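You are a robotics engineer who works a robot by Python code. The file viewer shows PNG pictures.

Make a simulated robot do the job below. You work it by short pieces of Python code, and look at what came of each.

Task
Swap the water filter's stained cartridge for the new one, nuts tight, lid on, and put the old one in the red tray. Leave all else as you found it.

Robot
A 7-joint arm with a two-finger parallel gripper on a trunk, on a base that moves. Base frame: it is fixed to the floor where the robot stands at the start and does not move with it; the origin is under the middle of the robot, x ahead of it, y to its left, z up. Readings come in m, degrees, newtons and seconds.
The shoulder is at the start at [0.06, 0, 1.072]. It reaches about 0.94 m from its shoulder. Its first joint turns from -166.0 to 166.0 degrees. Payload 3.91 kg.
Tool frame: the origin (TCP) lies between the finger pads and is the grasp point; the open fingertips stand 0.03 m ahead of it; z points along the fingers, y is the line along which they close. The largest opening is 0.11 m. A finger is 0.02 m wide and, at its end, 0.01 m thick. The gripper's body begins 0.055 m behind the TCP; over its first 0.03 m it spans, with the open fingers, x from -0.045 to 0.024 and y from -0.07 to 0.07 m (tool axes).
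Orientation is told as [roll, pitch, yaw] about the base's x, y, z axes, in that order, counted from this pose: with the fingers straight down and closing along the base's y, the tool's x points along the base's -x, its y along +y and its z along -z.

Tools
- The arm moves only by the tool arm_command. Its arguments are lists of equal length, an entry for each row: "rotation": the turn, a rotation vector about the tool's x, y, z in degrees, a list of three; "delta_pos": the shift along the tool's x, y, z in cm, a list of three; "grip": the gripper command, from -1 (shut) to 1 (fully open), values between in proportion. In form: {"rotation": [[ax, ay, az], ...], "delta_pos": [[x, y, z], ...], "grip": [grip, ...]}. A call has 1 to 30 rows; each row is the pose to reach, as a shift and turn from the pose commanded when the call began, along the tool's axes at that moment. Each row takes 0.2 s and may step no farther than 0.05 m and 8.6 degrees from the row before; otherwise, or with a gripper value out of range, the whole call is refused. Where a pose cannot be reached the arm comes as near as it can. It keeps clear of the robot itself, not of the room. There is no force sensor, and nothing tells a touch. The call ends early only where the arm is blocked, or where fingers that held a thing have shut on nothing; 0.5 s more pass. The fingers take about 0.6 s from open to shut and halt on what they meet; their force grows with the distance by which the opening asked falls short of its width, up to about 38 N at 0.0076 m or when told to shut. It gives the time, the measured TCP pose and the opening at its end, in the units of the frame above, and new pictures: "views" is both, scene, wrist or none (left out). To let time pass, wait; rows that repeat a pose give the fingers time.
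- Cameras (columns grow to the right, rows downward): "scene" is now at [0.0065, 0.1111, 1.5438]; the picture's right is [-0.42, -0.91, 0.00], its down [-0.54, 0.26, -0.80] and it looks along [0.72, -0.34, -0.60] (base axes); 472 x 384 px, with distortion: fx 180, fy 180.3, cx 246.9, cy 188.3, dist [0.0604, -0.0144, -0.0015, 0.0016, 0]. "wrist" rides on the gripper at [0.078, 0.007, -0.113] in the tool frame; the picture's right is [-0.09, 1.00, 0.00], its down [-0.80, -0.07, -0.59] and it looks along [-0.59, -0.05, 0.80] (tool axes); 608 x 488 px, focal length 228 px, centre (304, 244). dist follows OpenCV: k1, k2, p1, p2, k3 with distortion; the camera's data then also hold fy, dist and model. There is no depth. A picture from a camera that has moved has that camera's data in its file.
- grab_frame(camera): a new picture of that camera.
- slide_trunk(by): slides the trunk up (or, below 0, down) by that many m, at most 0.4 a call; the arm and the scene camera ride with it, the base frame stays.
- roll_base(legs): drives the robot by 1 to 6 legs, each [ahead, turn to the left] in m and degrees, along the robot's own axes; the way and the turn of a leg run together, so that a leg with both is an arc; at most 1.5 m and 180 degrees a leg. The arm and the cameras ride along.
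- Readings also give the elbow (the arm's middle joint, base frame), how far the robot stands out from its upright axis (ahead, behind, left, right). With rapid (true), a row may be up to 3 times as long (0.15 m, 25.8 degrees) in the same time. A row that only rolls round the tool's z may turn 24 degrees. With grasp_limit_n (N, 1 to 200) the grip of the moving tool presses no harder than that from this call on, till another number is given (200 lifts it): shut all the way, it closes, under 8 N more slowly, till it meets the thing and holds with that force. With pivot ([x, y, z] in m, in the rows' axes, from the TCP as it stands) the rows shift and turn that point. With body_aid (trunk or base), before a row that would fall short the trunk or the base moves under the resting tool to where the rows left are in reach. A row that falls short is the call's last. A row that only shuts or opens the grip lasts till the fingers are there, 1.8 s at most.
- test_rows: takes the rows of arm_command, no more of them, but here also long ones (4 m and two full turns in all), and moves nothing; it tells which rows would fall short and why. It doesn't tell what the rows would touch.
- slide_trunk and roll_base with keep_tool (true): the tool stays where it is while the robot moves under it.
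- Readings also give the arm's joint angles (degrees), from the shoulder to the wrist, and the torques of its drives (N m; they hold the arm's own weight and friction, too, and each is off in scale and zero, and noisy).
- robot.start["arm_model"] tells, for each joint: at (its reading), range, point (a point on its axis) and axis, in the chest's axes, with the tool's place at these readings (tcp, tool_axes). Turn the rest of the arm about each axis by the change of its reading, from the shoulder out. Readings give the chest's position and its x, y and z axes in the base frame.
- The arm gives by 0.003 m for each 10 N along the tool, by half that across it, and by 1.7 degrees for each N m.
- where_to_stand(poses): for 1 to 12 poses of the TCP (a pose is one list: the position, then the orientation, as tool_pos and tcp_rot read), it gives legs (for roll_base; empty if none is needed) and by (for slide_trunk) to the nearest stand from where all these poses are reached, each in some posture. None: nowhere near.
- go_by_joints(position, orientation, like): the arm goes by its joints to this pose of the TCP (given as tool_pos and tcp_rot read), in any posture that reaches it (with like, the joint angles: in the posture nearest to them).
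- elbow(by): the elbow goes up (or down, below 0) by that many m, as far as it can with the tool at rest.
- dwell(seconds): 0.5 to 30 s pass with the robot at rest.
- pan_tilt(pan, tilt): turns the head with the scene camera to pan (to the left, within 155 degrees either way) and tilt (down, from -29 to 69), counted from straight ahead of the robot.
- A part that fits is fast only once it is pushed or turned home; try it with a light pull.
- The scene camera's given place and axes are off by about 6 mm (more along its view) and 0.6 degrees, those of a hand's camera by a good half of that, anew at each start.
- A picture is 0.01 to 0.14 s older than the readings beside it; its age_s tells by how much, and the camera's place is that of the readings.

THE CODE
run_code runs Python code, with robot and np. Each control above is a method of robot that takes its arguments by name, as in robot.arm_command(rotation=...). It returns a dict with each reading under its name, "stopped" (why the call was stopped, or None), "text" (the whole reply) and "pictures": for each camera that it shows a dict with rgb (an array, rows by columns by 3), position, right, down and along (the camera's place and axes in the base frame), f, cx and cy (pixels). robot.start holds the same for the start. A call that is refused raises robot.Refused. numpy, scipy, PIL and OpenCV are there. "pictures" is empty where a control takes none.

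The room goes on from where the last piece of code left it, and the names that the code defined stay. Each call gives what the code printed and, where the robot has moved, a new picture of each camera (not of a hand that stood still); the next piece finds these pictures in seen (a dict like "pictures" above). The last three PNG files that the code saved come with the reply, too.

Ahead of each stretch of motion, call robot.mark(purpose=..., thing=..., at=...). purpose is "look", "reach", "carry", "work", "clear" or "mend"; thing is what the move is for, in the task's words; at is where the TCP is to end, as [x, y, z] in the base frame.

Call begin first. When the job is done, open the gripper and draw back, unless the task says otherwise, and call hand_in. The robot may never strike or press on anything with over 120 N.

Request:
begin()

```text
The code runs in /workdir/runs/start0.
clock: 0.0
tool_pos: [0.1474, -0.4123, 1.134]
tcp_rot: [0.0, -0.1, 0.0]
width: 0.11
joint angles: [45.3, 8.7, -36.3, 106.2, 5.6, 66.8, -83.5]
joint torques: [0.34, -11.8, -0.41, -7.82, 0.15, -0.01, -0.27]
elbow: [0.1067, -0.0762, 1.4411]
trunk travel left (down, up): [-0.517, 0.093]
robot x, y, heading: [-0.0005, -0.0028, -0.0]
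stands out: [0.25, 0.25, 0.258, 0.482]
chest position: [0.0002, -0.0007, 1.0713]
chest axes: [[1.0, 0.0, 0.0], [0.0, 1.0, 0.0], [0.0, 0.0, 1.0]]
head pan, tilt: [-25.1, 37.0]
at 0 s; pictures: scene, wrist
```

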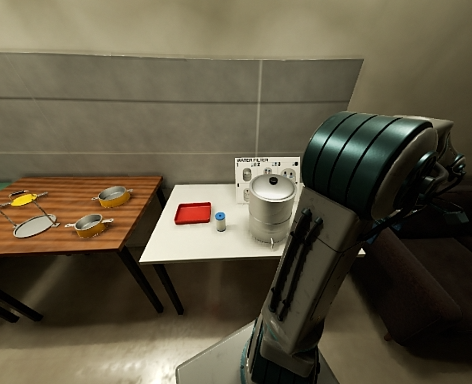

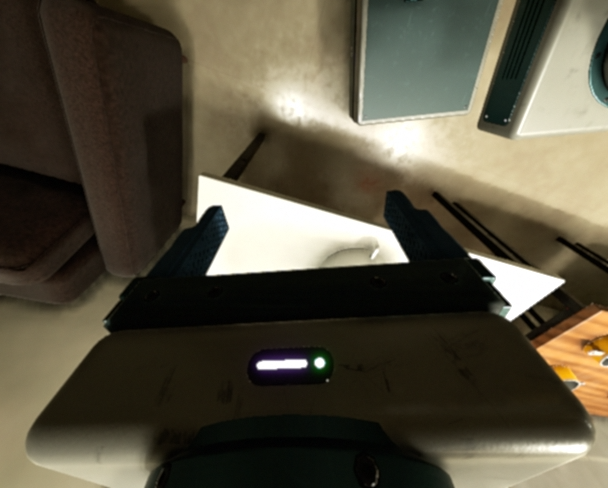

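```python
from PIL import Image
import cv2, json
print(robot.start.keys())
print(robot.start['text'])
print(robot.start['arm_model'])
for k,v in robot.start['pictures'].items():
    print(k,{a:b for a,b in v.items() if a!='rgb'})
def crop(p,box,s,name):
    rgb=p['rgb'] if isinstance(p,dict) else p
    im=Image.fromarray(np.asarray(rgb).astype(np.uint8)).crop(box)
    im=im.resize((int(im.width*s),int(im.height*s)),Image.LANCZOS); im.save(name)
sc=robot.start['pictures']['scene']
crop(sc,(130,140,370,290),5,'a.png')
crop(sc,(225,150,310,255),10,'b.png')
print([m for m in dir(robot) if not m.startswith('_')])
```

```text
dict_keys(['stopped', 'text', 'clock', 'tool_pos', 'tcp_rot', 'width', 'joint angles', 'joint torques', 'elbow', 'trunk travel left (down, up)', 'robot x, y, heading', 'stands out', 'chest position', 'chest axes', 'head pan, tilt', 'pictures', 'arm_model'])
clock: 0.0
tool_pos: [0.1474, -0.4123, 1.134]
tcp_rot: [0.0, -0.1, 0.0]
width: 0.11
joint angles: [45.3, 8.7, -36.3, 106.2, 5.6, 66.8, -83.5]
joint torques: [0.34, -11.8, -0.41, -7.82, 0.15, -0.01, -0.27]
elbow: [0.1067, -0.0762, 1.4411]
trunk travel left (down, up): [-0.517, 0.093]
robot x, y, heading: [-0.0005, -0.0028, -0.0]
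stands out: [0.25, 0.25, 0.258, 0.482]
chest position: [0.0002, -0.0007, 1.0713]
chest axes: [[1.0, 0.0, 0.0], [0.0, 1.0, 0.0], [0.0, 0.0, 1.0]]
head pan, tilt: [-25.1, 37.0]
{'at': [45.29, 8.7, -36.32, 106.25, 5.58, 66.81, -83.49], 'range': [[-164.0, 164.0], [-84.0, 118.0], [-147.0, 147.0], [2.0, 147.0], [-164.0, 164.0], [-115.0, 115.0], [-172.0, 172.0]], 'point': [[0.06, 0.0, -0.1599], [0.06, 0.0, 0.0001], [0.0721, -0.0122, 0.1127], [0.1057, -0.0779, 0.3711], [0.1227, -0.1945, 0.3616], [0.1475, -0.4119, 0.2679], [0.1475, -0.4119, 0.1979]], 'axis': [[0.0, 0.0, -1.0], [0.7106, 0.7036, 0.0], [0.1065, -0.1075, 0.9885], [0.9845, 0.1508, -0.0896], [0.1041, -0.9134, -0.3936], [0.9936, 0.1133, -0.0002], [-0.0002, -0.0002, -1.0]], 'slides': [False, False, False, False, False, False, False], 'tcp': [0.1475, -0.412, 0.0629], 'tool_axes': [[-1.0, 0.0, 0.0002], [0.0, 1.0, -0.0002], [-0.0002, -0.0002, -1.0]]}
scene {'position': array([0.0065, 0.1111, 1.5438]), 'right': array([-0.4243, -0.9055,  0.    ]), 'down': array([-0.5447,  0.2553, -0.7988]), 'along': array([ 0.7233, -0.3389, -0.6016]), 'f': 180.0, 'cx': 246.9, 'cy': 188.3, 'fy': 180.3, 'dist': array([ 0.0604, -0.0144, -0.0015,  0.0016,  0.    ]), 'model': 'radial', 'age_s': 0.021}
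wrist {'position': array([ 0.0688, -0.4055,  1.2474]), 'right': array([ 0.0884,  0.9961, -0.0025]), 'down': array([ 0.8008, -0.0695,  0.595 ]), 'along': array([ 0.5925, -0.0545, -0.8038]), 'f': 228.4, 'cx': 304.0, 'cy': 244.0, 'age_s': 0.045}
['Refused', 'start']
at 0 s; pictures: a.png, b.png
```

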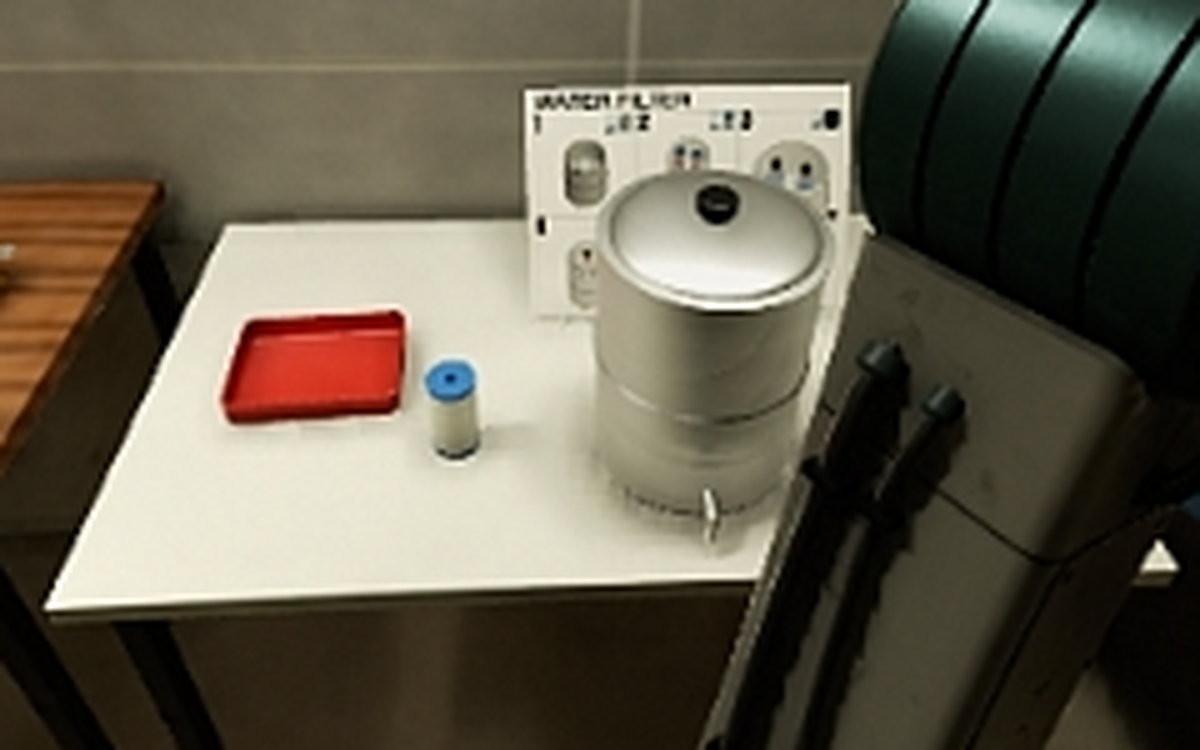

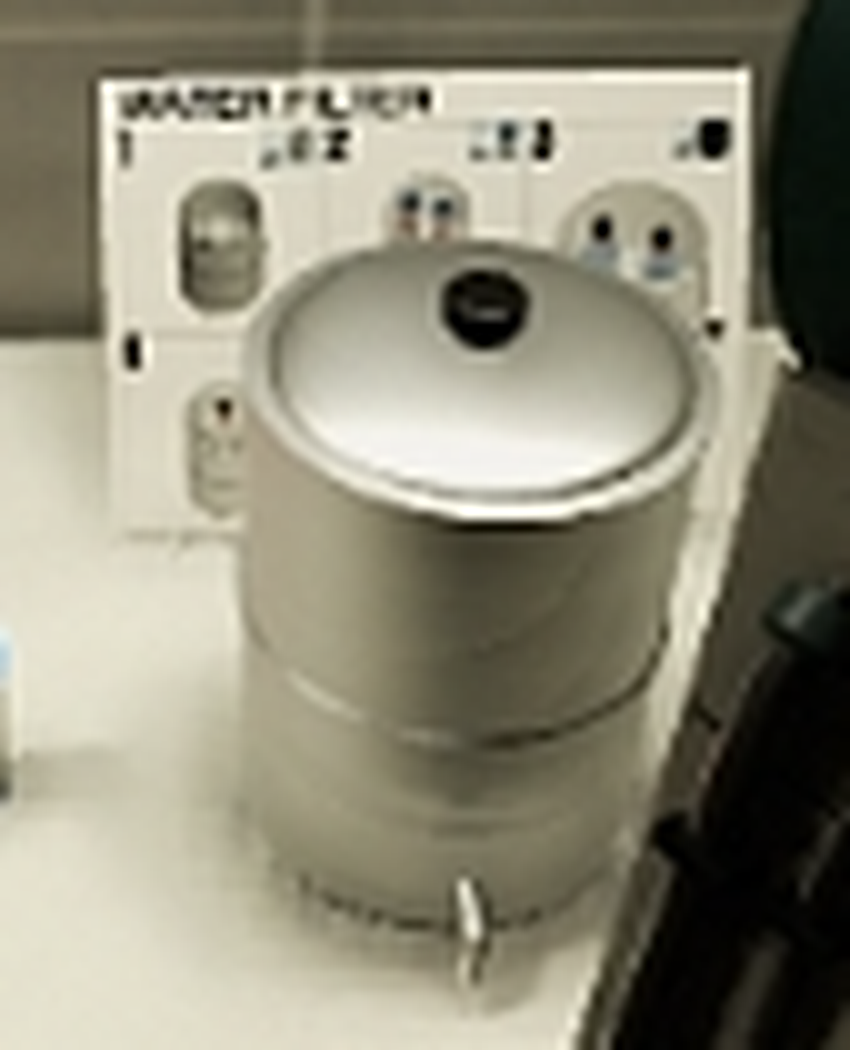

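```python
from scipy.spatial.transform import Rotation as Rot
np.set_printoptions(precision=4,suppress=True,linewidth=150)
def ray(p,u,v):
    if 'dist' in p:
        K=np.array([[p['f'],0,p['cx']],[0,p.get('fy',p['f']),p['cy']],[0,0,1]])
        x,y=cv2.undistortPointsIter(np.array([[[u,v]]],float),K,np.array(p['dist'],float),None,None,(3,100,1e-9))[0,0]
    else:
        x,y=(u-p['cx'])/p['f'],(v-p['cy'])/p['f']
    d=np.array(p['along'])+x*np.array(p['right'])+y*np.array(p['down'])
    return np.array(p['position']),d/np.linalg.norm(d)
def onz(p,u,v,z):
    o,d=ray(p,u,v); return o+d*(z-o[2])/d[2]
def proj(p,P):
    P=np.atleast_2d(P)-np.array(p['position'])
    c=np.stack([P@p['right'],P@p['down'],P@p['along']],1)
    K=np.array([[p['f'],0,p['cx']],[0,p.get('fy',p['f']),p['cy']],[0,0,1]])
    uv,_=cv2.projectPoints(c.astype(float),np.zeros(3),np.zeros(3),K,np.array(p.get('dist',np.zeros(5)),float))
    return uv[:,0]
def tri(obs):
    A=np.zeros((3,3));b=np.zeros(3);rs=[ray(*o) for o in obs]
    for o,d in rs:
        M=np.eye(3)-np.outer(d,d);A+=M;b+=M@o
    X=np.linalg.solve(A,b)
    return X,[round(float(np.linalg.norm(np.cross(X-o,d))),4) for o,d in rs]
wr=robot.start['pictures']['wrist']
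print(tri([(sc,139,261.3),(wr,565,280)]))
print(tri([(sc,366,253.5),(wr,199,175)]))
print(tri([(sc,272,244),(wr,376,250)]))
for z in (0.70,0.75):
  for n,uv in dict(nl=(139,261.3),nr=(366,253.5),fl=(175,184.5),tray1=(175,224),tray2=(210,221),tray3=(211,203),cart=(221,230),potfront=(271.5,243),signl=(236.5,203)).items():
    print(z,n,onz(sc,*uv,z))
crop(wr,(180,150,600,340),3,'a.png')
```

```text
(array([0.6663, 0.3697, 0.7346]), [0.0054, 0.0054])
(array([ 0.248 , -0.6808,  0.6996]), [0.006, 0.006])
(array([ 0.4665, -0.246 ,  0.7591]), [0.0006, 0.0006])
0.7 nl [0.7015 0.3806 0.7   ]
0.7 nr [ 0.2541 -0.6825  0.7   ]
0.7 fl [1.3085 0.1326 0.7   ]
0.7 tray1 [0.879  0.1888 0.7   ]
0.7 tray2 [ 0.8112 -0.0106  0.7   ]
0.7 tray3 [ 0.9728 -0.0633  0.7   ]
0.7 cart [ 0.7136 -0.05    0.7   ]
0.7 potfront [ 0.5086 -0.2742  0.7   ]
0.7 signl [ 0.8967 -0.2252  0.7   ]
0.75 nl [0.6603 0.3647 0.75  ]
0.75 nr [ 0.2394 -0.6355  0.75  ]
0.75 fl [1.2314 0.1313 0.75  ]
0.75 tray1 [0.8273 0.1842 0.75  ]
0.75 tray2 [ 0.7635 -0.0034  0.75  ]
0.75 tray3 [ 0.9155 -0.053   0.75  ]
0.75 cart [ 0.6717 -0.0405  0.75  ]
0.75 potfront [ 0.4788 -0.2513  0.75  ]
0.75 signl [ 0.844  -0.2053  0.75  ]
at 0 s; pictures: a.png
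```

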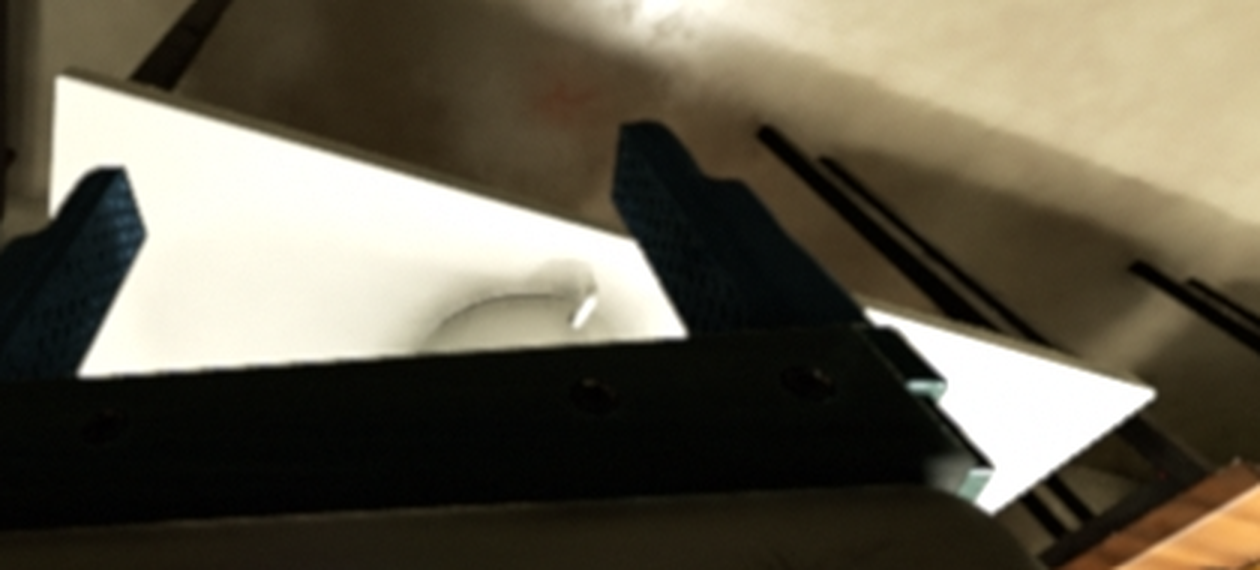

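```python
from scipy.optimize import least_squares
def circ(c,r,z,n=360):
    a=np.linspace(0,2*np.pi,n,endpoint=False)
    return np.stack([c[0]+r*np.cos(a),c[1]+r*np.sin(a),np.full(n,z)],1)
def cv(pts,o,s): return [((x+.5)/s-.5+o[0],(y+.5)/s-.5+o[1]) for x,y in pts]
rim=cv([(243,375),(718,390),(490,520),(480,240),(300,462),(660,475),(300,285),(660,300)],(225,150),10)
bot=cv([(480,930),(330,900),(580,905),(400,925)],(225,150),10)
def res(x):
    r=[np.linalg.norm(onz(sc,*p,x[3])[:2]-x[:2])-x[2] for p in rim]
    r+=[np.linalg.norm(onz(sc,*p,0.72)[:2]-x[:2])-x[2]+0.003 for p in bot]
    return r
f=least_squares(res,[0.59,-0.32,0.11,1.03]);print(f.x,f.fun)
o,d=ray(sc,*cv([(485,305)],(225,150),10)[0]);t=np.linalg.norm(f.x[:2]-o[:2])/np.linalg.norm(d[:2]);print('knob',o+d*t)
o,d=ray(sc,*cv([(480,745)],(225,150),10)[0]);t=(np.linalg.norm(f.x[:2]-o[:2])-f.x[2])/np.linalg.norm(d[:2]);print('seam',o+d*t)
poses=[[0.6,-0.33,1.22,0,0,-23],[0.6,-0.33,0.95,0,0,-23],[0.71,-0.05,0.8,0,0,-23],[0.89,0.06,0.8,0,0,0],[0.47,-0.55,0.77,0,0,-23]]
print(robot.where_to_stand(poses=poses))
```

```text
[ 0.6012 -0.3059  0.1147  1.0182] [ 0.0013 -0.0001  0.0003  0.0014  0.0022 -0.0038 -0.0034  0.0005 -0.0018  0.0005  0.0043 -0.0015]
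knob [ 0.6011 -0.3061  1.0544]
seam [ 0.4957 -0.2561  0.8749]
{'stopped': None, 'text': 'legs: [[0.3, 0.0]]\nby: 0.0', 'legs': [[0.3, 0.0]], 'by': 0.0, 'pictures': {}}
at 0 s; pictures: scene, wrist
```

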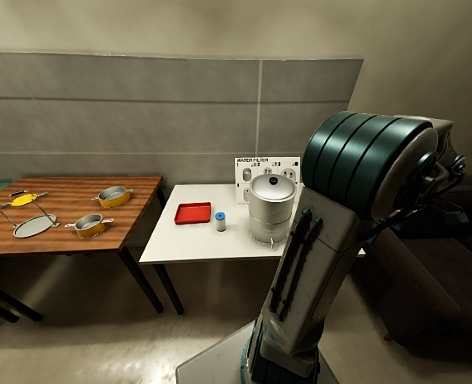

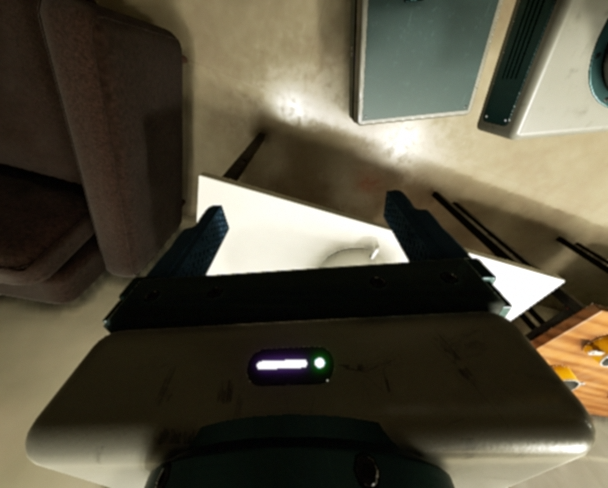

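```python
sc0,wr0=sc,wr
robot.mark(purpose="reach",thing="water filter lid",at=[0.18,-0.476,1.134])
r=robot.roll_base(legs=[[0.21,-23]]);print(r['text'])
sc1=r['pictures']['scene']
robot.mark(purpose="look",thing="water filter",at=list(r['tool_pos']))
r=robot.pan_tilt(pan=-8,tilt=48);print(r['text'])
sc2=r['pictures']['scene'];last=r
crop(sc2,(90,70,400,300),4,'a.png')
```

```text
clock: 2.0
tool_pos: [0.1764, -0.478, 1.1342]
tcp_rot: [0.0, 0.0, -23.0]
width: 0.11
joint angles: [45.3, 8.7, -36.3, 106.3, 5.6, 66.8, -83.5]
joint torques: [0.43, -10.78, -0.57, -8.34, 0.23, 0.14, -0.24]
elbow: [0.2728, -0.1524, 1.4426]
trunk travel left (down, up): [-0.517, 0.093]
robot x, y, heading: [0.203, -0.0464, -23.0]
stands out: [0.25, 0.25, 0.258, 0.482]
chest position: [0.2022, -0.0403, 1.0719]
chest axes: [[0.9206, -0.3904, 0.0002], [0.3904, 0.9206, 0.0], [-0.0002, 0.0, 1.0]]
head pan, tilt: [-25.1, 37.0]
clock: 3.2
tool_pos: [0.176, -0.4781, 1.1342]
tcp_rot: [0.0, -0.1, -23.1]
width: 0.11
joint angles: [45.3, 8.7, -36.3, 106.3, 5.6, 66.8, -83.5]
joint torques: [-0.15, -11.15, -0.88, -8.2, 0.15, 0.01, -0.31]
elbow: [0.2728, -0.1524, 1.4426]
trunk travel left (down, up): [-0.517, 0.093]
robot x, y, heading: [0.203, -0.0465, -23.1]
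stands out: [0.25, 0.25, 0.258, 0.482]
chest position: [0.2025, -0.0404, 1.0719]
chest axes: [[0.9201, -0.3918, 0.0], [0.3918, 0.9201, 0.0], [0.0, 0.0, 1.0]]
head pan, tilt: [-8.0, 48.0]
at 3 s; pictures: scene, wrist, a.png
```

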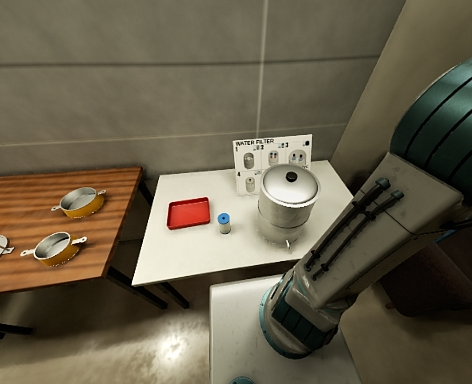

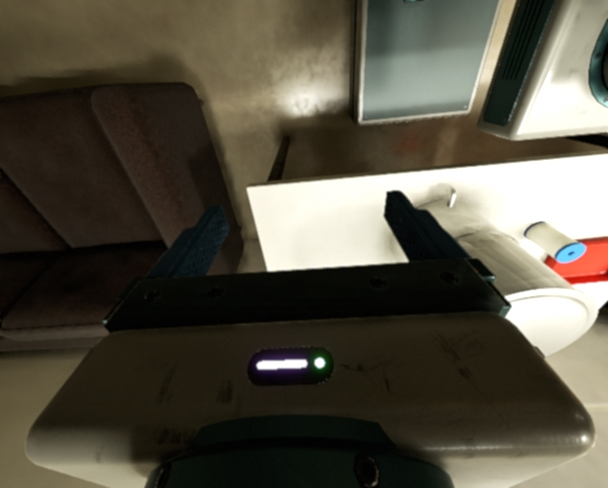

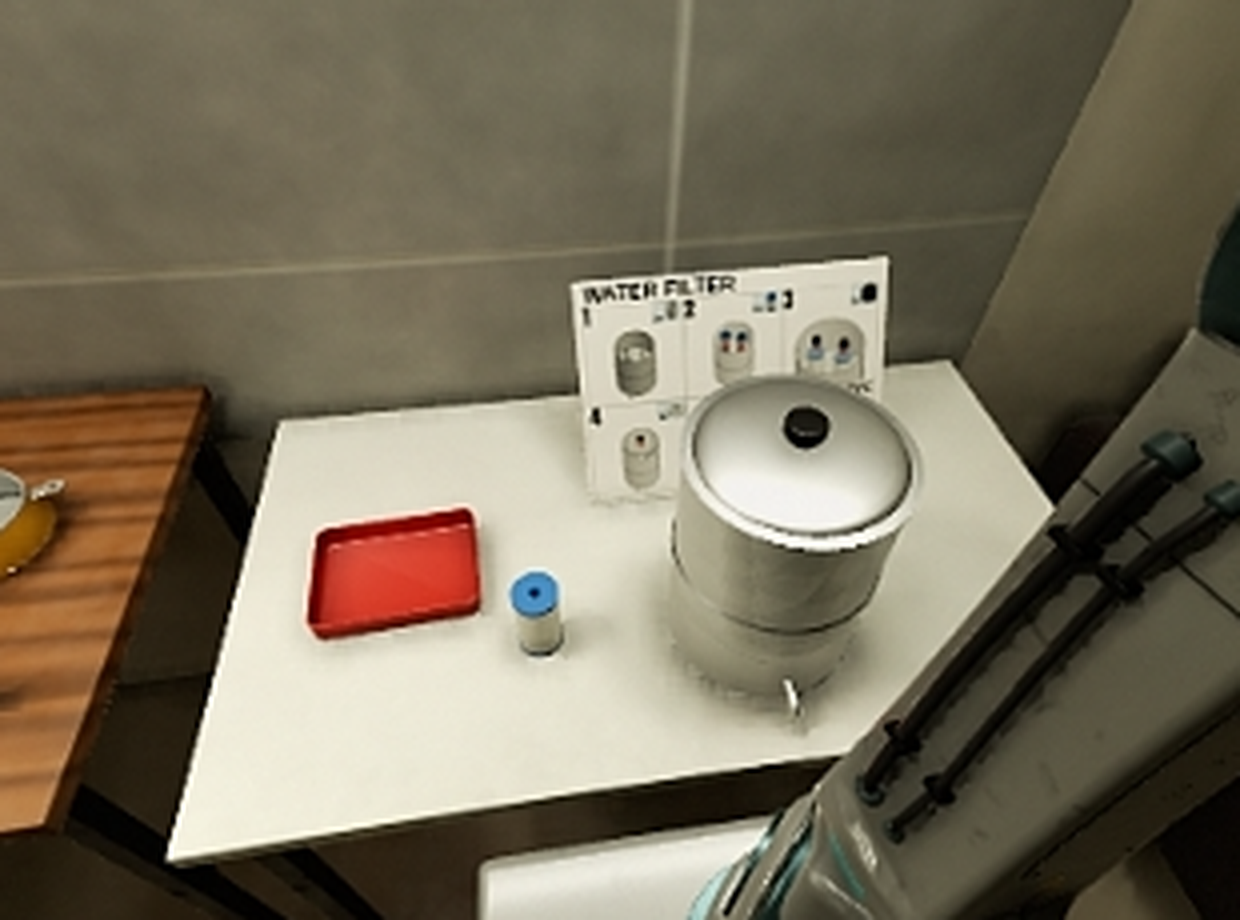

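```python
wr2=seen['wrist'];sc2b=seen['scene']
c2=lambda x,y:cv([(x,y)],(90,70),4)[0]
c0=lambda x,y:cv([(x,y)],(130,140),5)[0]
print('knob',tri([(sc0,*c0(717,203)),(sc2,*c2(807,426))]))
print('cart top',tri([(sc0,*c0(451,378)),(sc2,*c2(535,593)),(wr2,571.5,253.5)]))
print('sign tl',tri([(sc0,*c0(525,90)),(sc2,*c2(571,283))]))
print('sign tr',tri([(sc0,*c0(850,84)),(sc2,*c2(888,257))]))
print('sign bl',tri([(sc0,*c0(533,317)),(sc2,*c2(588,500))]))
print('table nl',tri([(sc0,*c0(46,608)),(sc2,*c2(167,860)),(wr0,565,280)]))
print('table nr',tri([(sc0,366,253.5),(wr0,199,175),(wr2,247,186.5)]))
print('table fl',tri([(sc0,*c0(226,225)),(sc2,*c2(279,421))]))
print('table fr',onz(sc2,*c2(948,361),0.72))
for a,b in [((222,412),(307,625)),((400,400),(481,605)),((405,311),(471,508)),((246,318),(315,531))]:
    print('tray',tri([(sc0,*c0(*a)),(sc2,*c2(*b))]))
R0=np.diag([-1.,1,-1])
def Rof(rpy): return Rot.from_euler('xyz',rpy,degrees=True).as_matrix()@R0
def rpyof(R): return Rot.from_matrix(R@R0).as_euler('xyz',degrees=True)
AM=robot.start['arm_model']
def fk(q,rd=None):
    rd=rd or last
    T=np.eye(4);pts=[]
    for i in range(7):
        a=np.array(AM['axis'][i]);p=np.array(AM['point'][i]);pts.append(T[:3,:3]@p+T[:3,3])
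        R=Rot.from_rotvec(a/np.linalg.norm(a)*np.radians(q[i]-AM['at'][i])).as_matrix()
        M=np.eye(4);M[:3,:3]=R;M[:3,3]=p-R@p;T=T@M
    C=np.array(rd['chest axes']).T;c=np.array(rd['chest position'])
    return c+C@(T[:3,:3]@AM['tcp']+T[:3,3]),C@T[:3,:3]@np.array(AM['tool_axes']).T,np.array([c+C@p for p in pts])
print(fk(last['joint angles']))
crop(wr2,(420,170,608,360),6,'a.png')
crop(sc2,(225,128,325,215),12,'b.png')
```

```text
knob (array([ 0.5779, -0.2909,  1.0737]), [0.0016, 0.0016])
cart top (array([ 0.6941, -0.0511,  0.837 ]), [0.0036, 0.0026, 0.0045])
sign tl (array([ 0.969 , -0.2557,  1.0139]), [0.0019, 0.0019])
sign tr (array([ 0.8062, -0.6325,  1.014 ]), [0.0009, 0.0009])
sign bl (array([ 0.8607, -0.2088,  0.7348]), [0.0007, 0.0007])
table nl (array([0.6688, 0.3694, 0.7341]), [0.0043, 0.0039, 0.0073])
table nr (array([ 0.2403, -0.6697,  0.7129]), [0.0097, 0.0043, 0.0071])
table fl (array([1.2485, 0.1304, 0.7378]), [0.0027, 0.0027])
table fr [ 0.8243 -0.898   0.72  ]
tray (array([0.8712, 0.1884, 0.7255]), [0.0014, 0.0014])
tray (array([ 0.7556, -0.0025,  0.7703]), [0.0012, 0.0012])
tray (array([ 0.8991, -0.0501,  0.7752]), [0.0014, 0.0014])
tray (array([0.9563, 0.1359, 0.7872]), [0.0007, 0.0007])
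(array([ 0.177 , -0.4771,  1.1345]), array([[-0.9202,  0.3917,  0.0003],
       [ 0.3917,  0.9202,  0.0005],
       [-0.    ,  0.0006, -1.    ]]), array([[ 0.2577, -0.0639,  0.912 ],
       [ 0.2577, -0.0639,  1.072 ],
       [ 0.2641, -0.0799,  1.1846],
       [ 0.2692, -0.1535,  1.443 ],
       [ 0.2392, -0.2674,  1.4334],
       [ 0.1769, -0.4771,  1.3395],
       [ 0.1769, -0.4771,  1.2695]]))
at 3 s; pictures: a.png, b.png
```

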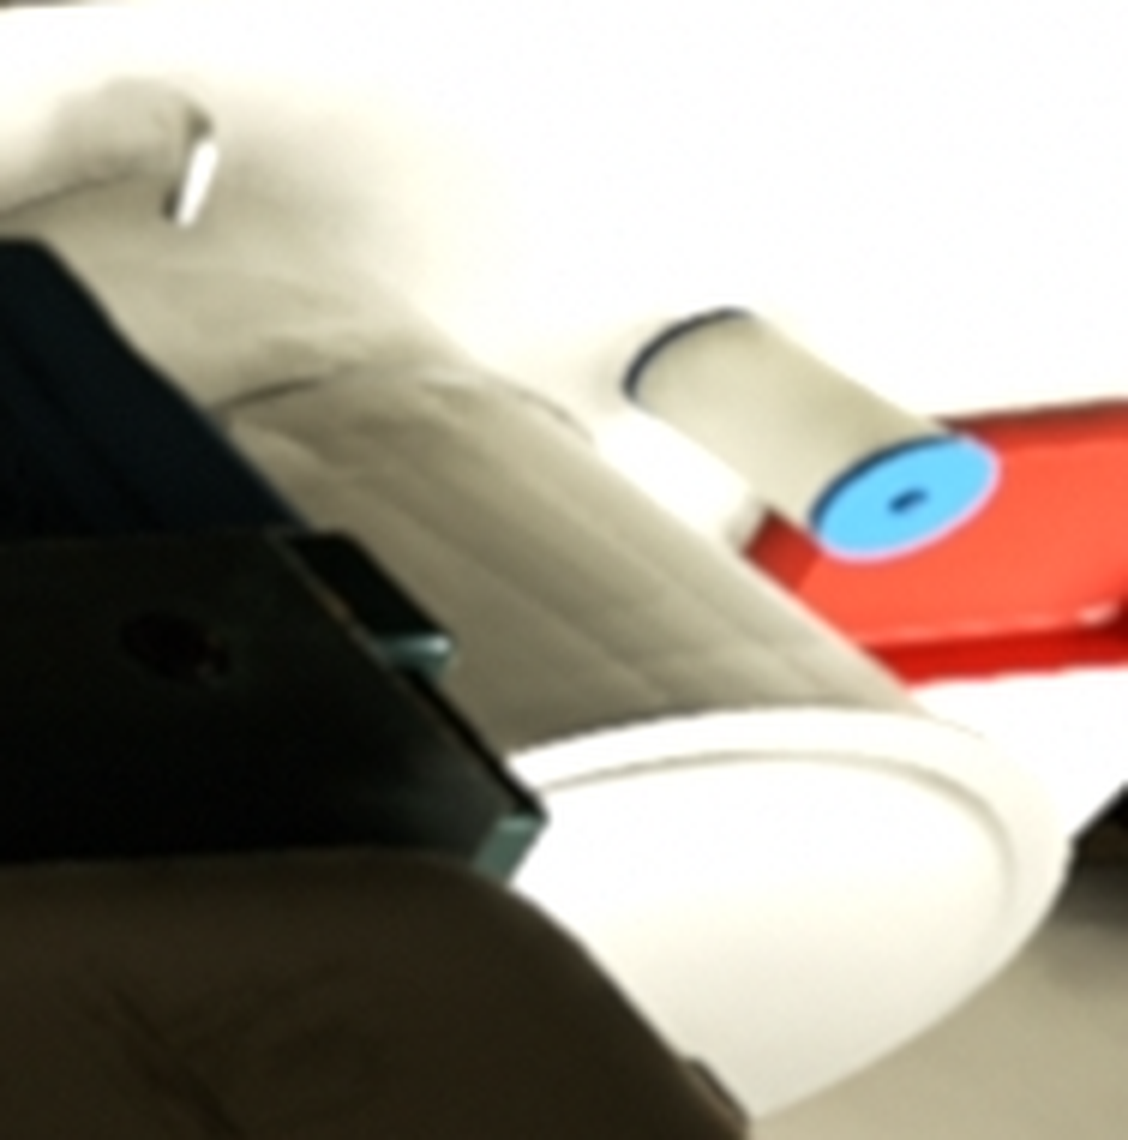

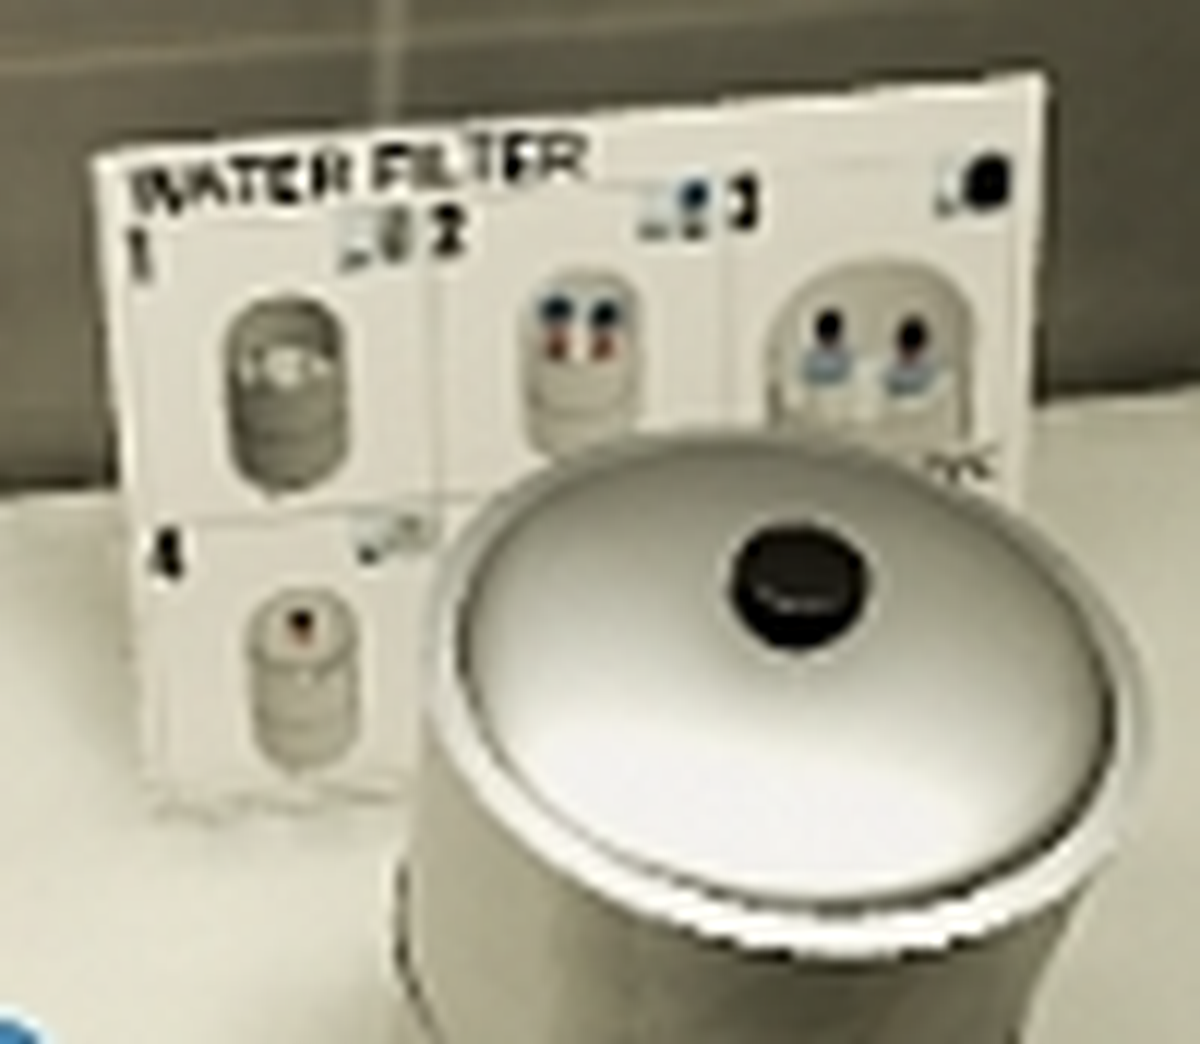

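```python
from scipy.spatial.transform import Slerp
cmdP=np.array(last['tool_pos']);cmdR=Rof([0,-0.05,-23.05]);cmdG=1.0
def gofw(w): return float(np.clip(w/0.11*2-1,-1,1))
def plan(wps,v=0.04,w=7.5,blend=0.04,ease=True,nmin=1):
    """wps: list of (pos, R or None, grip or None); corners rounded; returns rows (P,R,g)"""
    Ps=[cmdP];Rs=[cmdR];Gs=[cmdG]
    for p,R,g in wps:
        Ps.append(np.array(p,float));Rs.append(Rs[-1] if R is None else R);Gs.append(Gs[-1] if g is None else g)
    Ps=np.array(Ps)
    L=[max(np.linalg.norm(Ps[i+1]-Ps[i])/v,np.degrees(Rot.from_matrix(Rs[i].T@Rs[i+1]).magnitude())/w,1e-3) for i in range(len(wps))]
    S=np.r_[0,np.cumsum(L)];T=S[-1]
    n=max(nmin,int(np.ceil(T+(1.0 if ease and T>1 else 0))))
    wt=np.ones(n)
    if ease and n>2: wt[0]=wt[-1]=0.5
    ss=np.cumsum(wt)/wt.sum()*T;ss[-1]=T
    sl=Slerp(S,Rot.from_matrix(Rs));out=[]
    lin=lambda s:np.array([np.interp(s,S,Ps[:,k]) for k in range(3)])
    for s in ss:
        p=lin(s)
        for i in range(1,len(S)-1):
            b=min(blend/v,L[i-1]/2,L[i]/2)
            if b>0 and abs(s-S[i])<b:
                t=(s-S[i]+b)/(2*b);p=(1-t)**2*lin(S[i]-b)+2*t*(1-t)*Ps[i]+t*t*lin(S[i]+b)
        out.append((p,sl(min(s,T)).as_matrix(),float(np.interp(s,S,Gs))))
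    return out
def args(rows):
    return dict(rotation=[Rot.from_matrix(cmdR.T@R).as_rotvec(degrees=True).tolist() for p,R,g in rows],
      delta_pos=[(100*cmdR.T@(p-cmdP)).tolist() for p,R,g in rows],grip=[float(g) for p,R,g in rows])
LOG=[]
def run(rows,views='none',quiet=False,**kw):
    global cmdP,cmdR,cmdG,last
    a=args(rows)
    if views!='none': a['views']=views
    r=robot.arm_command(**a,**kw);last=r
    cmdP,cmdR,cmdG=np.array(rows[-1][0]),rows[-1][1],rows[-1][2]
    e=np.array(r['tool_pos'])-cmdP;er=Rot.from_matrix(Rof(r['tcp_rot'])@cmdR.T).as_rotvec(degrees=True)
    LOG.append((cmdP.copy(),cmdR.copy(),{k:v for k,v in r.items() if k!='pictures'}))
    print('t',r['clock'],'stop',r['stopped'],'pos',r['tool_pos'],'rot',r['tcp_rot'],'w',r['width'],'err mm',np.round(e*1000,1),'deg',np.round(er,1))
    if not quiet: print('   q',r['joint angles'],'tau',r['joint torques'],'chest z',r['chest position'][2])
    if r['stopped']: print(r['text'])
    return r
def test(rows): print(robot.test_rows(**args(rows))['text'])
rows=plan([([0.52,-0.47,1.15],Rof([0,-30,-10]),None)],v=0.045)
print(len(rows));test(rows)
robot.mark(purpose="reach",thing="water filter lid",at=[0.52,-0.47,1.15])
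r=run(rows,'both');wr3=r['pictures']['wrist'];sc3=r['pictures']['scene']
crop(wr3,(170,80,470,290),5,'a.png')
```

```text
9
every row is in reach
t 5.4 stop None pos [0.521, -0.4699, 1.1485] rot [0.1, -29.7, -10.0] w 0.11 err mm [ 1.   0.1 -1.5] deg [0.1 0.3 0. ]
   q [27.9, 8.1, -17.7, 107.5, 35.1, 53.6, -76.8] tau [0.33, -12.56, -0.25, -8.38, 0.65, -0.04, -0.29] chest z 1.0719
at 5 s; pictures: scene, wrist, a.png
```

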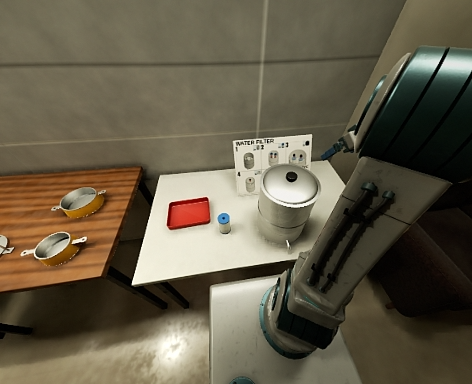

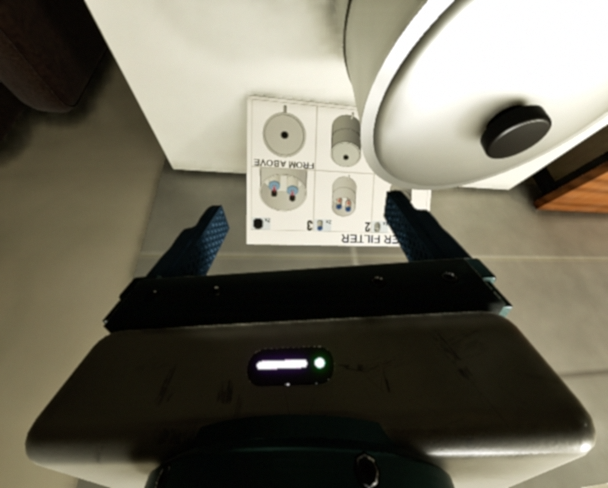

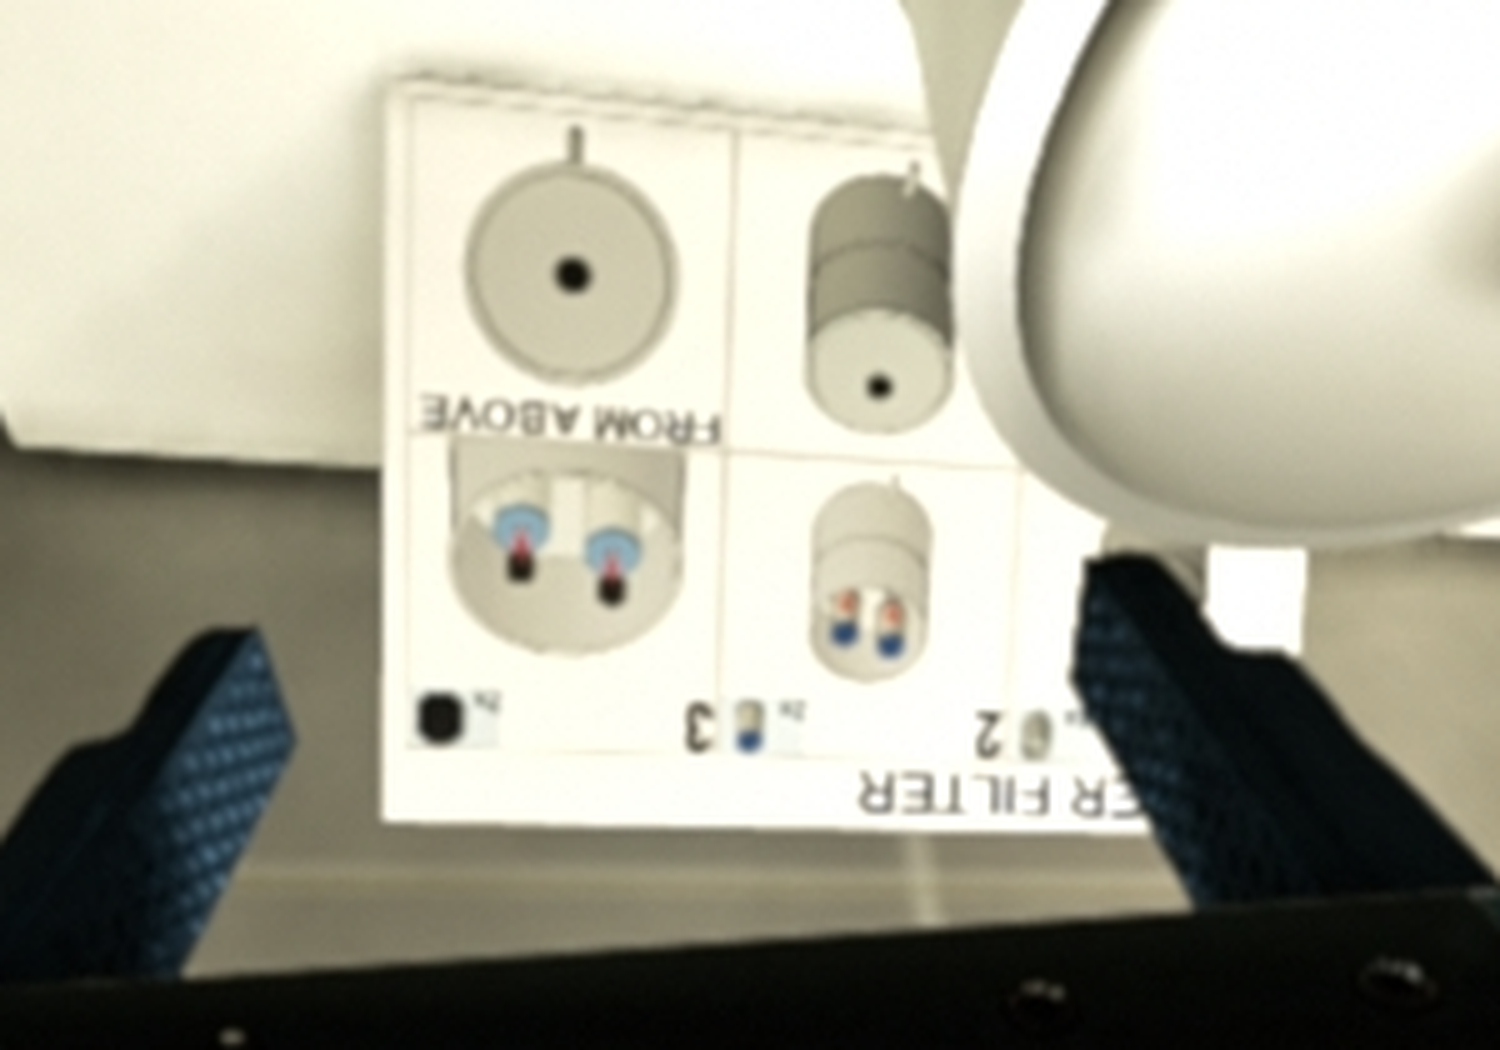

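```python
print(tri([(sc0,*c0(717,200)),(sc2,*c2(807,423)),(wr3,518.5,138.5)]))
K=tri([(sc0,*c0(717,200)),(sc2,*c2(807,423)),(wr3,518.5,138.5)])[0]
YAW=-23
RD=Rof([0,0,YAW])
tgt=[K[0],K[1],1.14]
rows=plan([(tgt,RD,gofw(0.075))],v=0.04)
robot.mark(purpose="reach",thing="water filter lid",at=tgt)
r=run(rows,'both');wr4=r['pictures']['wrist'];sc4=r['pictures']['scene']
crop(wr4,(230,100,380,220),8,'a.png')
crop(wr3,(465,85,565,175),10,'b.png')
```

```text
(array([ 0.5834, -0.297 ,  1.0671]), [0.004, 0.0033, 0.006])
t 7.1 stop None pos [0.5845, -0.2945, 1.139] rot [0.0, 0.0, -22.8] w 0.0749 err mm [ 1.1  2.5 -1. ] deg [-0.  -0.   0.2]
   q [6.2, 3.9, -6.2, 109.3, 0.5, 66.8, -12.8] tau [-0.66, -11.23, 0.59, -7.58, 0.05, 0.02, -0.21] chest z 1.0719
at 7 s; pictures: scene, wrist, a.png, b.png
```

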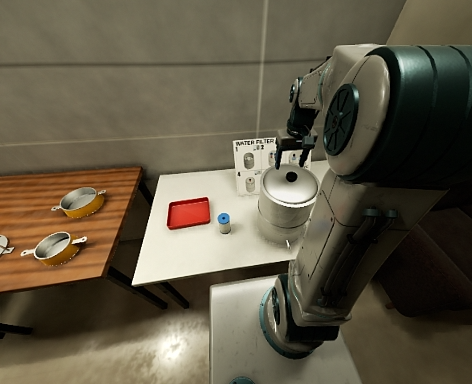

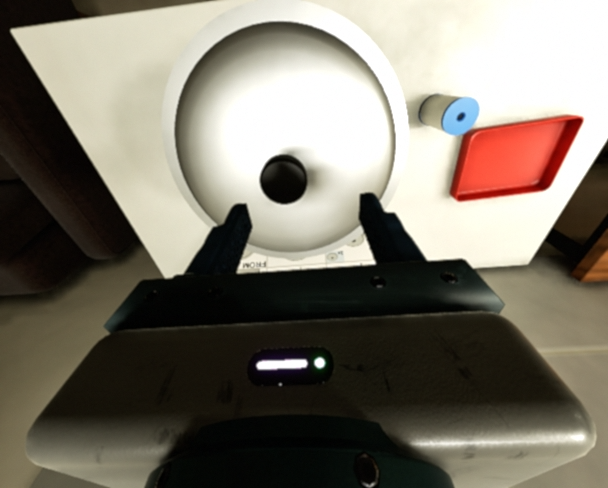

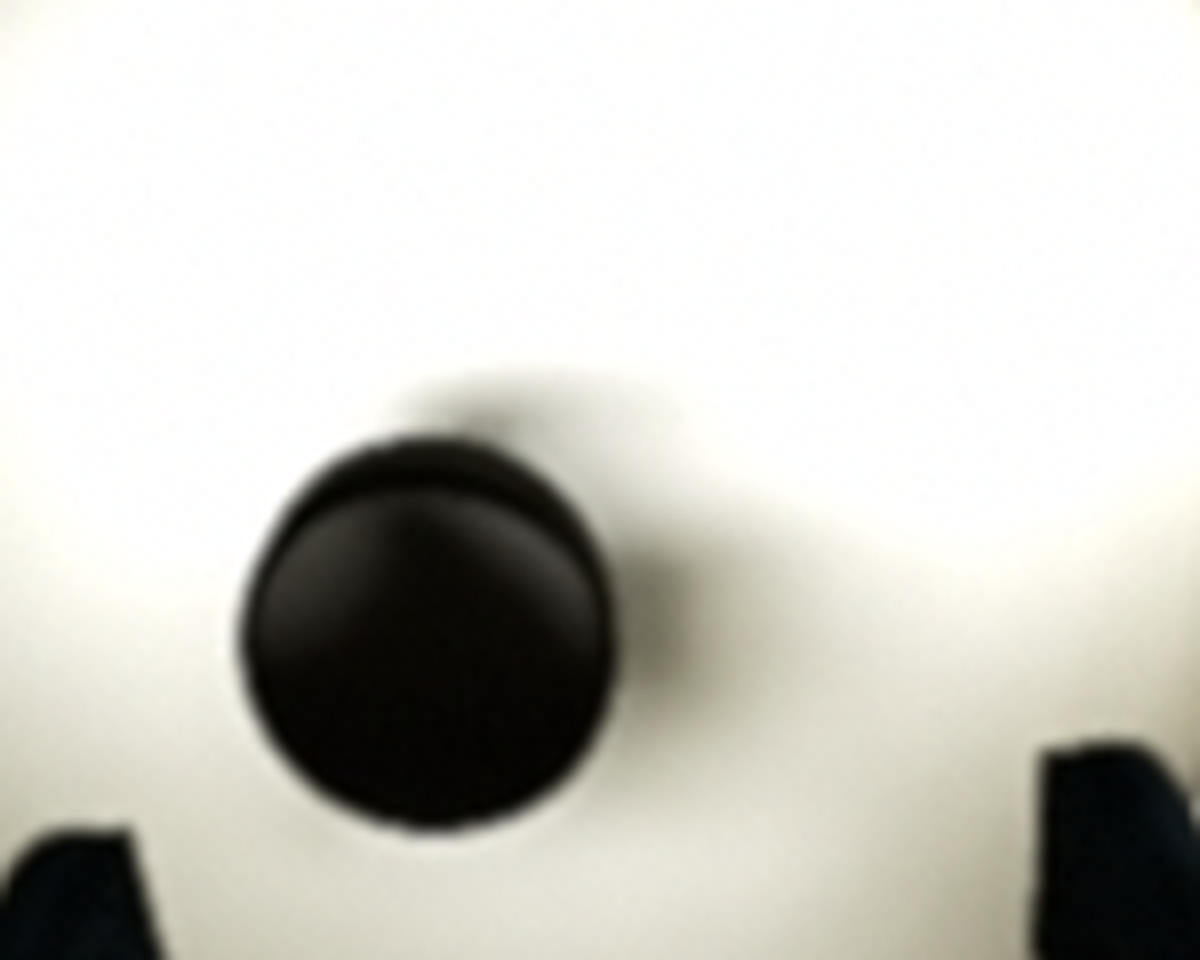

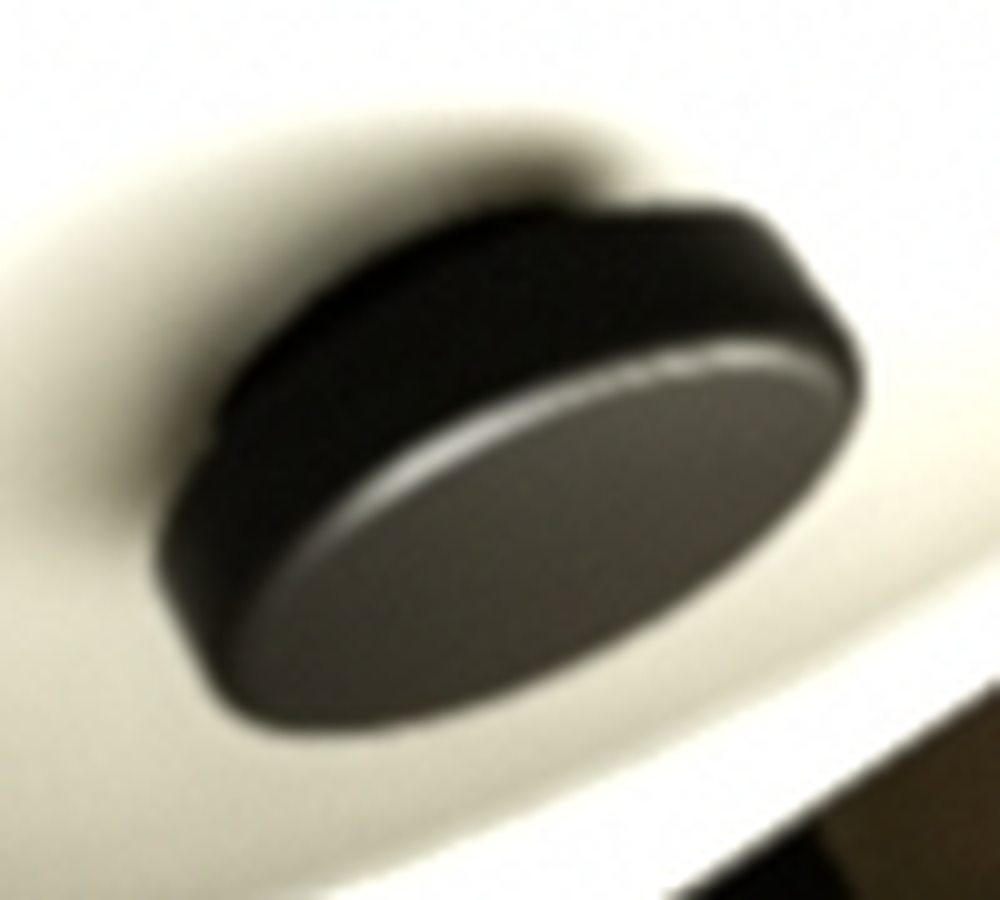

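```python
k3=cv([(535,540)],(465,85),10)[0];k4=cv([(428,657)],(230,100),8)[0]
print('knob top',tri([(wr3,*k3),(wr4,*k4)]))
def toolpose(r): return np.array(r['tool_pos']),Rof(r['tcp_rot'])
P,R=toolpose(last)
print('cam in tool',R.T@(wr4['position']-P),R.T@wr4['right'],R.T@wr4['down'],R.T@wr4['along'])
for s in(-1,1):
    for x in (0.01,-0.01):
        print(s,x,proj(wr4,P+R@np.array([x,s*0.0375,0.03])))
print(cv([(130,828),(1040,752)],(230,100),8))
def fitcirc(obs,x0):
    def res(x):
        out=[]
        for p,pts in obs:
            for u,v in pts:
                Q=onz(p,u,v,x[2]);d=Q[:2]-x[:2];Q2=np.r_[x[:2]+d/np.linalg.norm(d)*x[3],x[2]]
                t=np.array([-d[1],d[0],0])/np.linalg.norm(d)
                a=proj(p,Q2)[0];b=proj(p,Q2+t*1e-4)[0]-a;b/=np.linalg.norm(b)
                out.append(b[0]*(v-a[1])-b[1]*(u-a[0]))
        return out
    f=least_squares(res,x0);return f.x,np.round(f.fun,1)
print(fitcirc([(wr3,cv([(860,390),(300,737),(600,640),(760,540),(220,690),(450,430),(740,345)],(465,85),10)),(wr4,cv([(240,640),(616,650),(430,832),(420,480),(300,778),(570,775)],(230,100),8))],[.58,-.297,1.07,.02]))
print(fitcirc([(wr3,[(360.5,132),(374,173),(421,189),(374,80),(430,0)]),(wr4,[(162,125),(410,130),(285,258),(190,43),(375,42)])],[.58,-.297,1.03,.11]))
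print('cart',tri([(wr2,571.5,253.5),(wr4,461,117)]))
print('table nr',tri([(wr0,199,175),(wr2,247,186.5),(wr4,10,30)]))
print('table fl',tri([(sc2,*c2(279,421)),(wr4,528,264)]))
crop(wr4,(170,180,440,290),5,'a.png')
crop(wr4,(400,70,600,210),6,'b.png')
```

```text
knob top (array([ 0.5679, -0.3061,  1.0719]), [0.0002, 0.0002])
cam in tool [ 0.0792  0.0065 -0.1138] [-0.0914  0.9958  0.0007] [-0.8011 -0.0732 -0.5942] [-0.5916 -0.0549  0.8044]
-1 0.01 [[250.2881 205.5394]]
-1 -0.01 [[256.452  229.6179]]
1 0.01 [[358.975  196.4228]]
1 -0.01 [[357.579  221.7431]]
[(245.8125, 203.0625), (359.5625, 193.5625)]
(array([ 0.569 , -0.3068,  1.0721,  0.0189]), array([ 0.3,  0.4, -0.9, -0.1,  0.5,  0.1, -1.4,  0.5,  0.7, -0.7,  0.4, -0.3, -0.4]))
(array([ 0.5707, -0.3059,  1.0311,  0.1142]), array([-0.2,  0.2, -0.4,  0.8, -0.6,  0.5,  0.1, -0.4, -0.3,  0.2]))
cart (array([ 0.6759, -0.0625,  0.8447]), [0.0023, 0.0023])
table nr (array([ 0.2296, -0.6601,  0.7353]), [0.0015, 0.003, 0.0015])
table fl (array([1.2507, 0.1286, 0.7291]), [0.0049, 0.0049])
at 7 s; pictures: a.png, b.png
```

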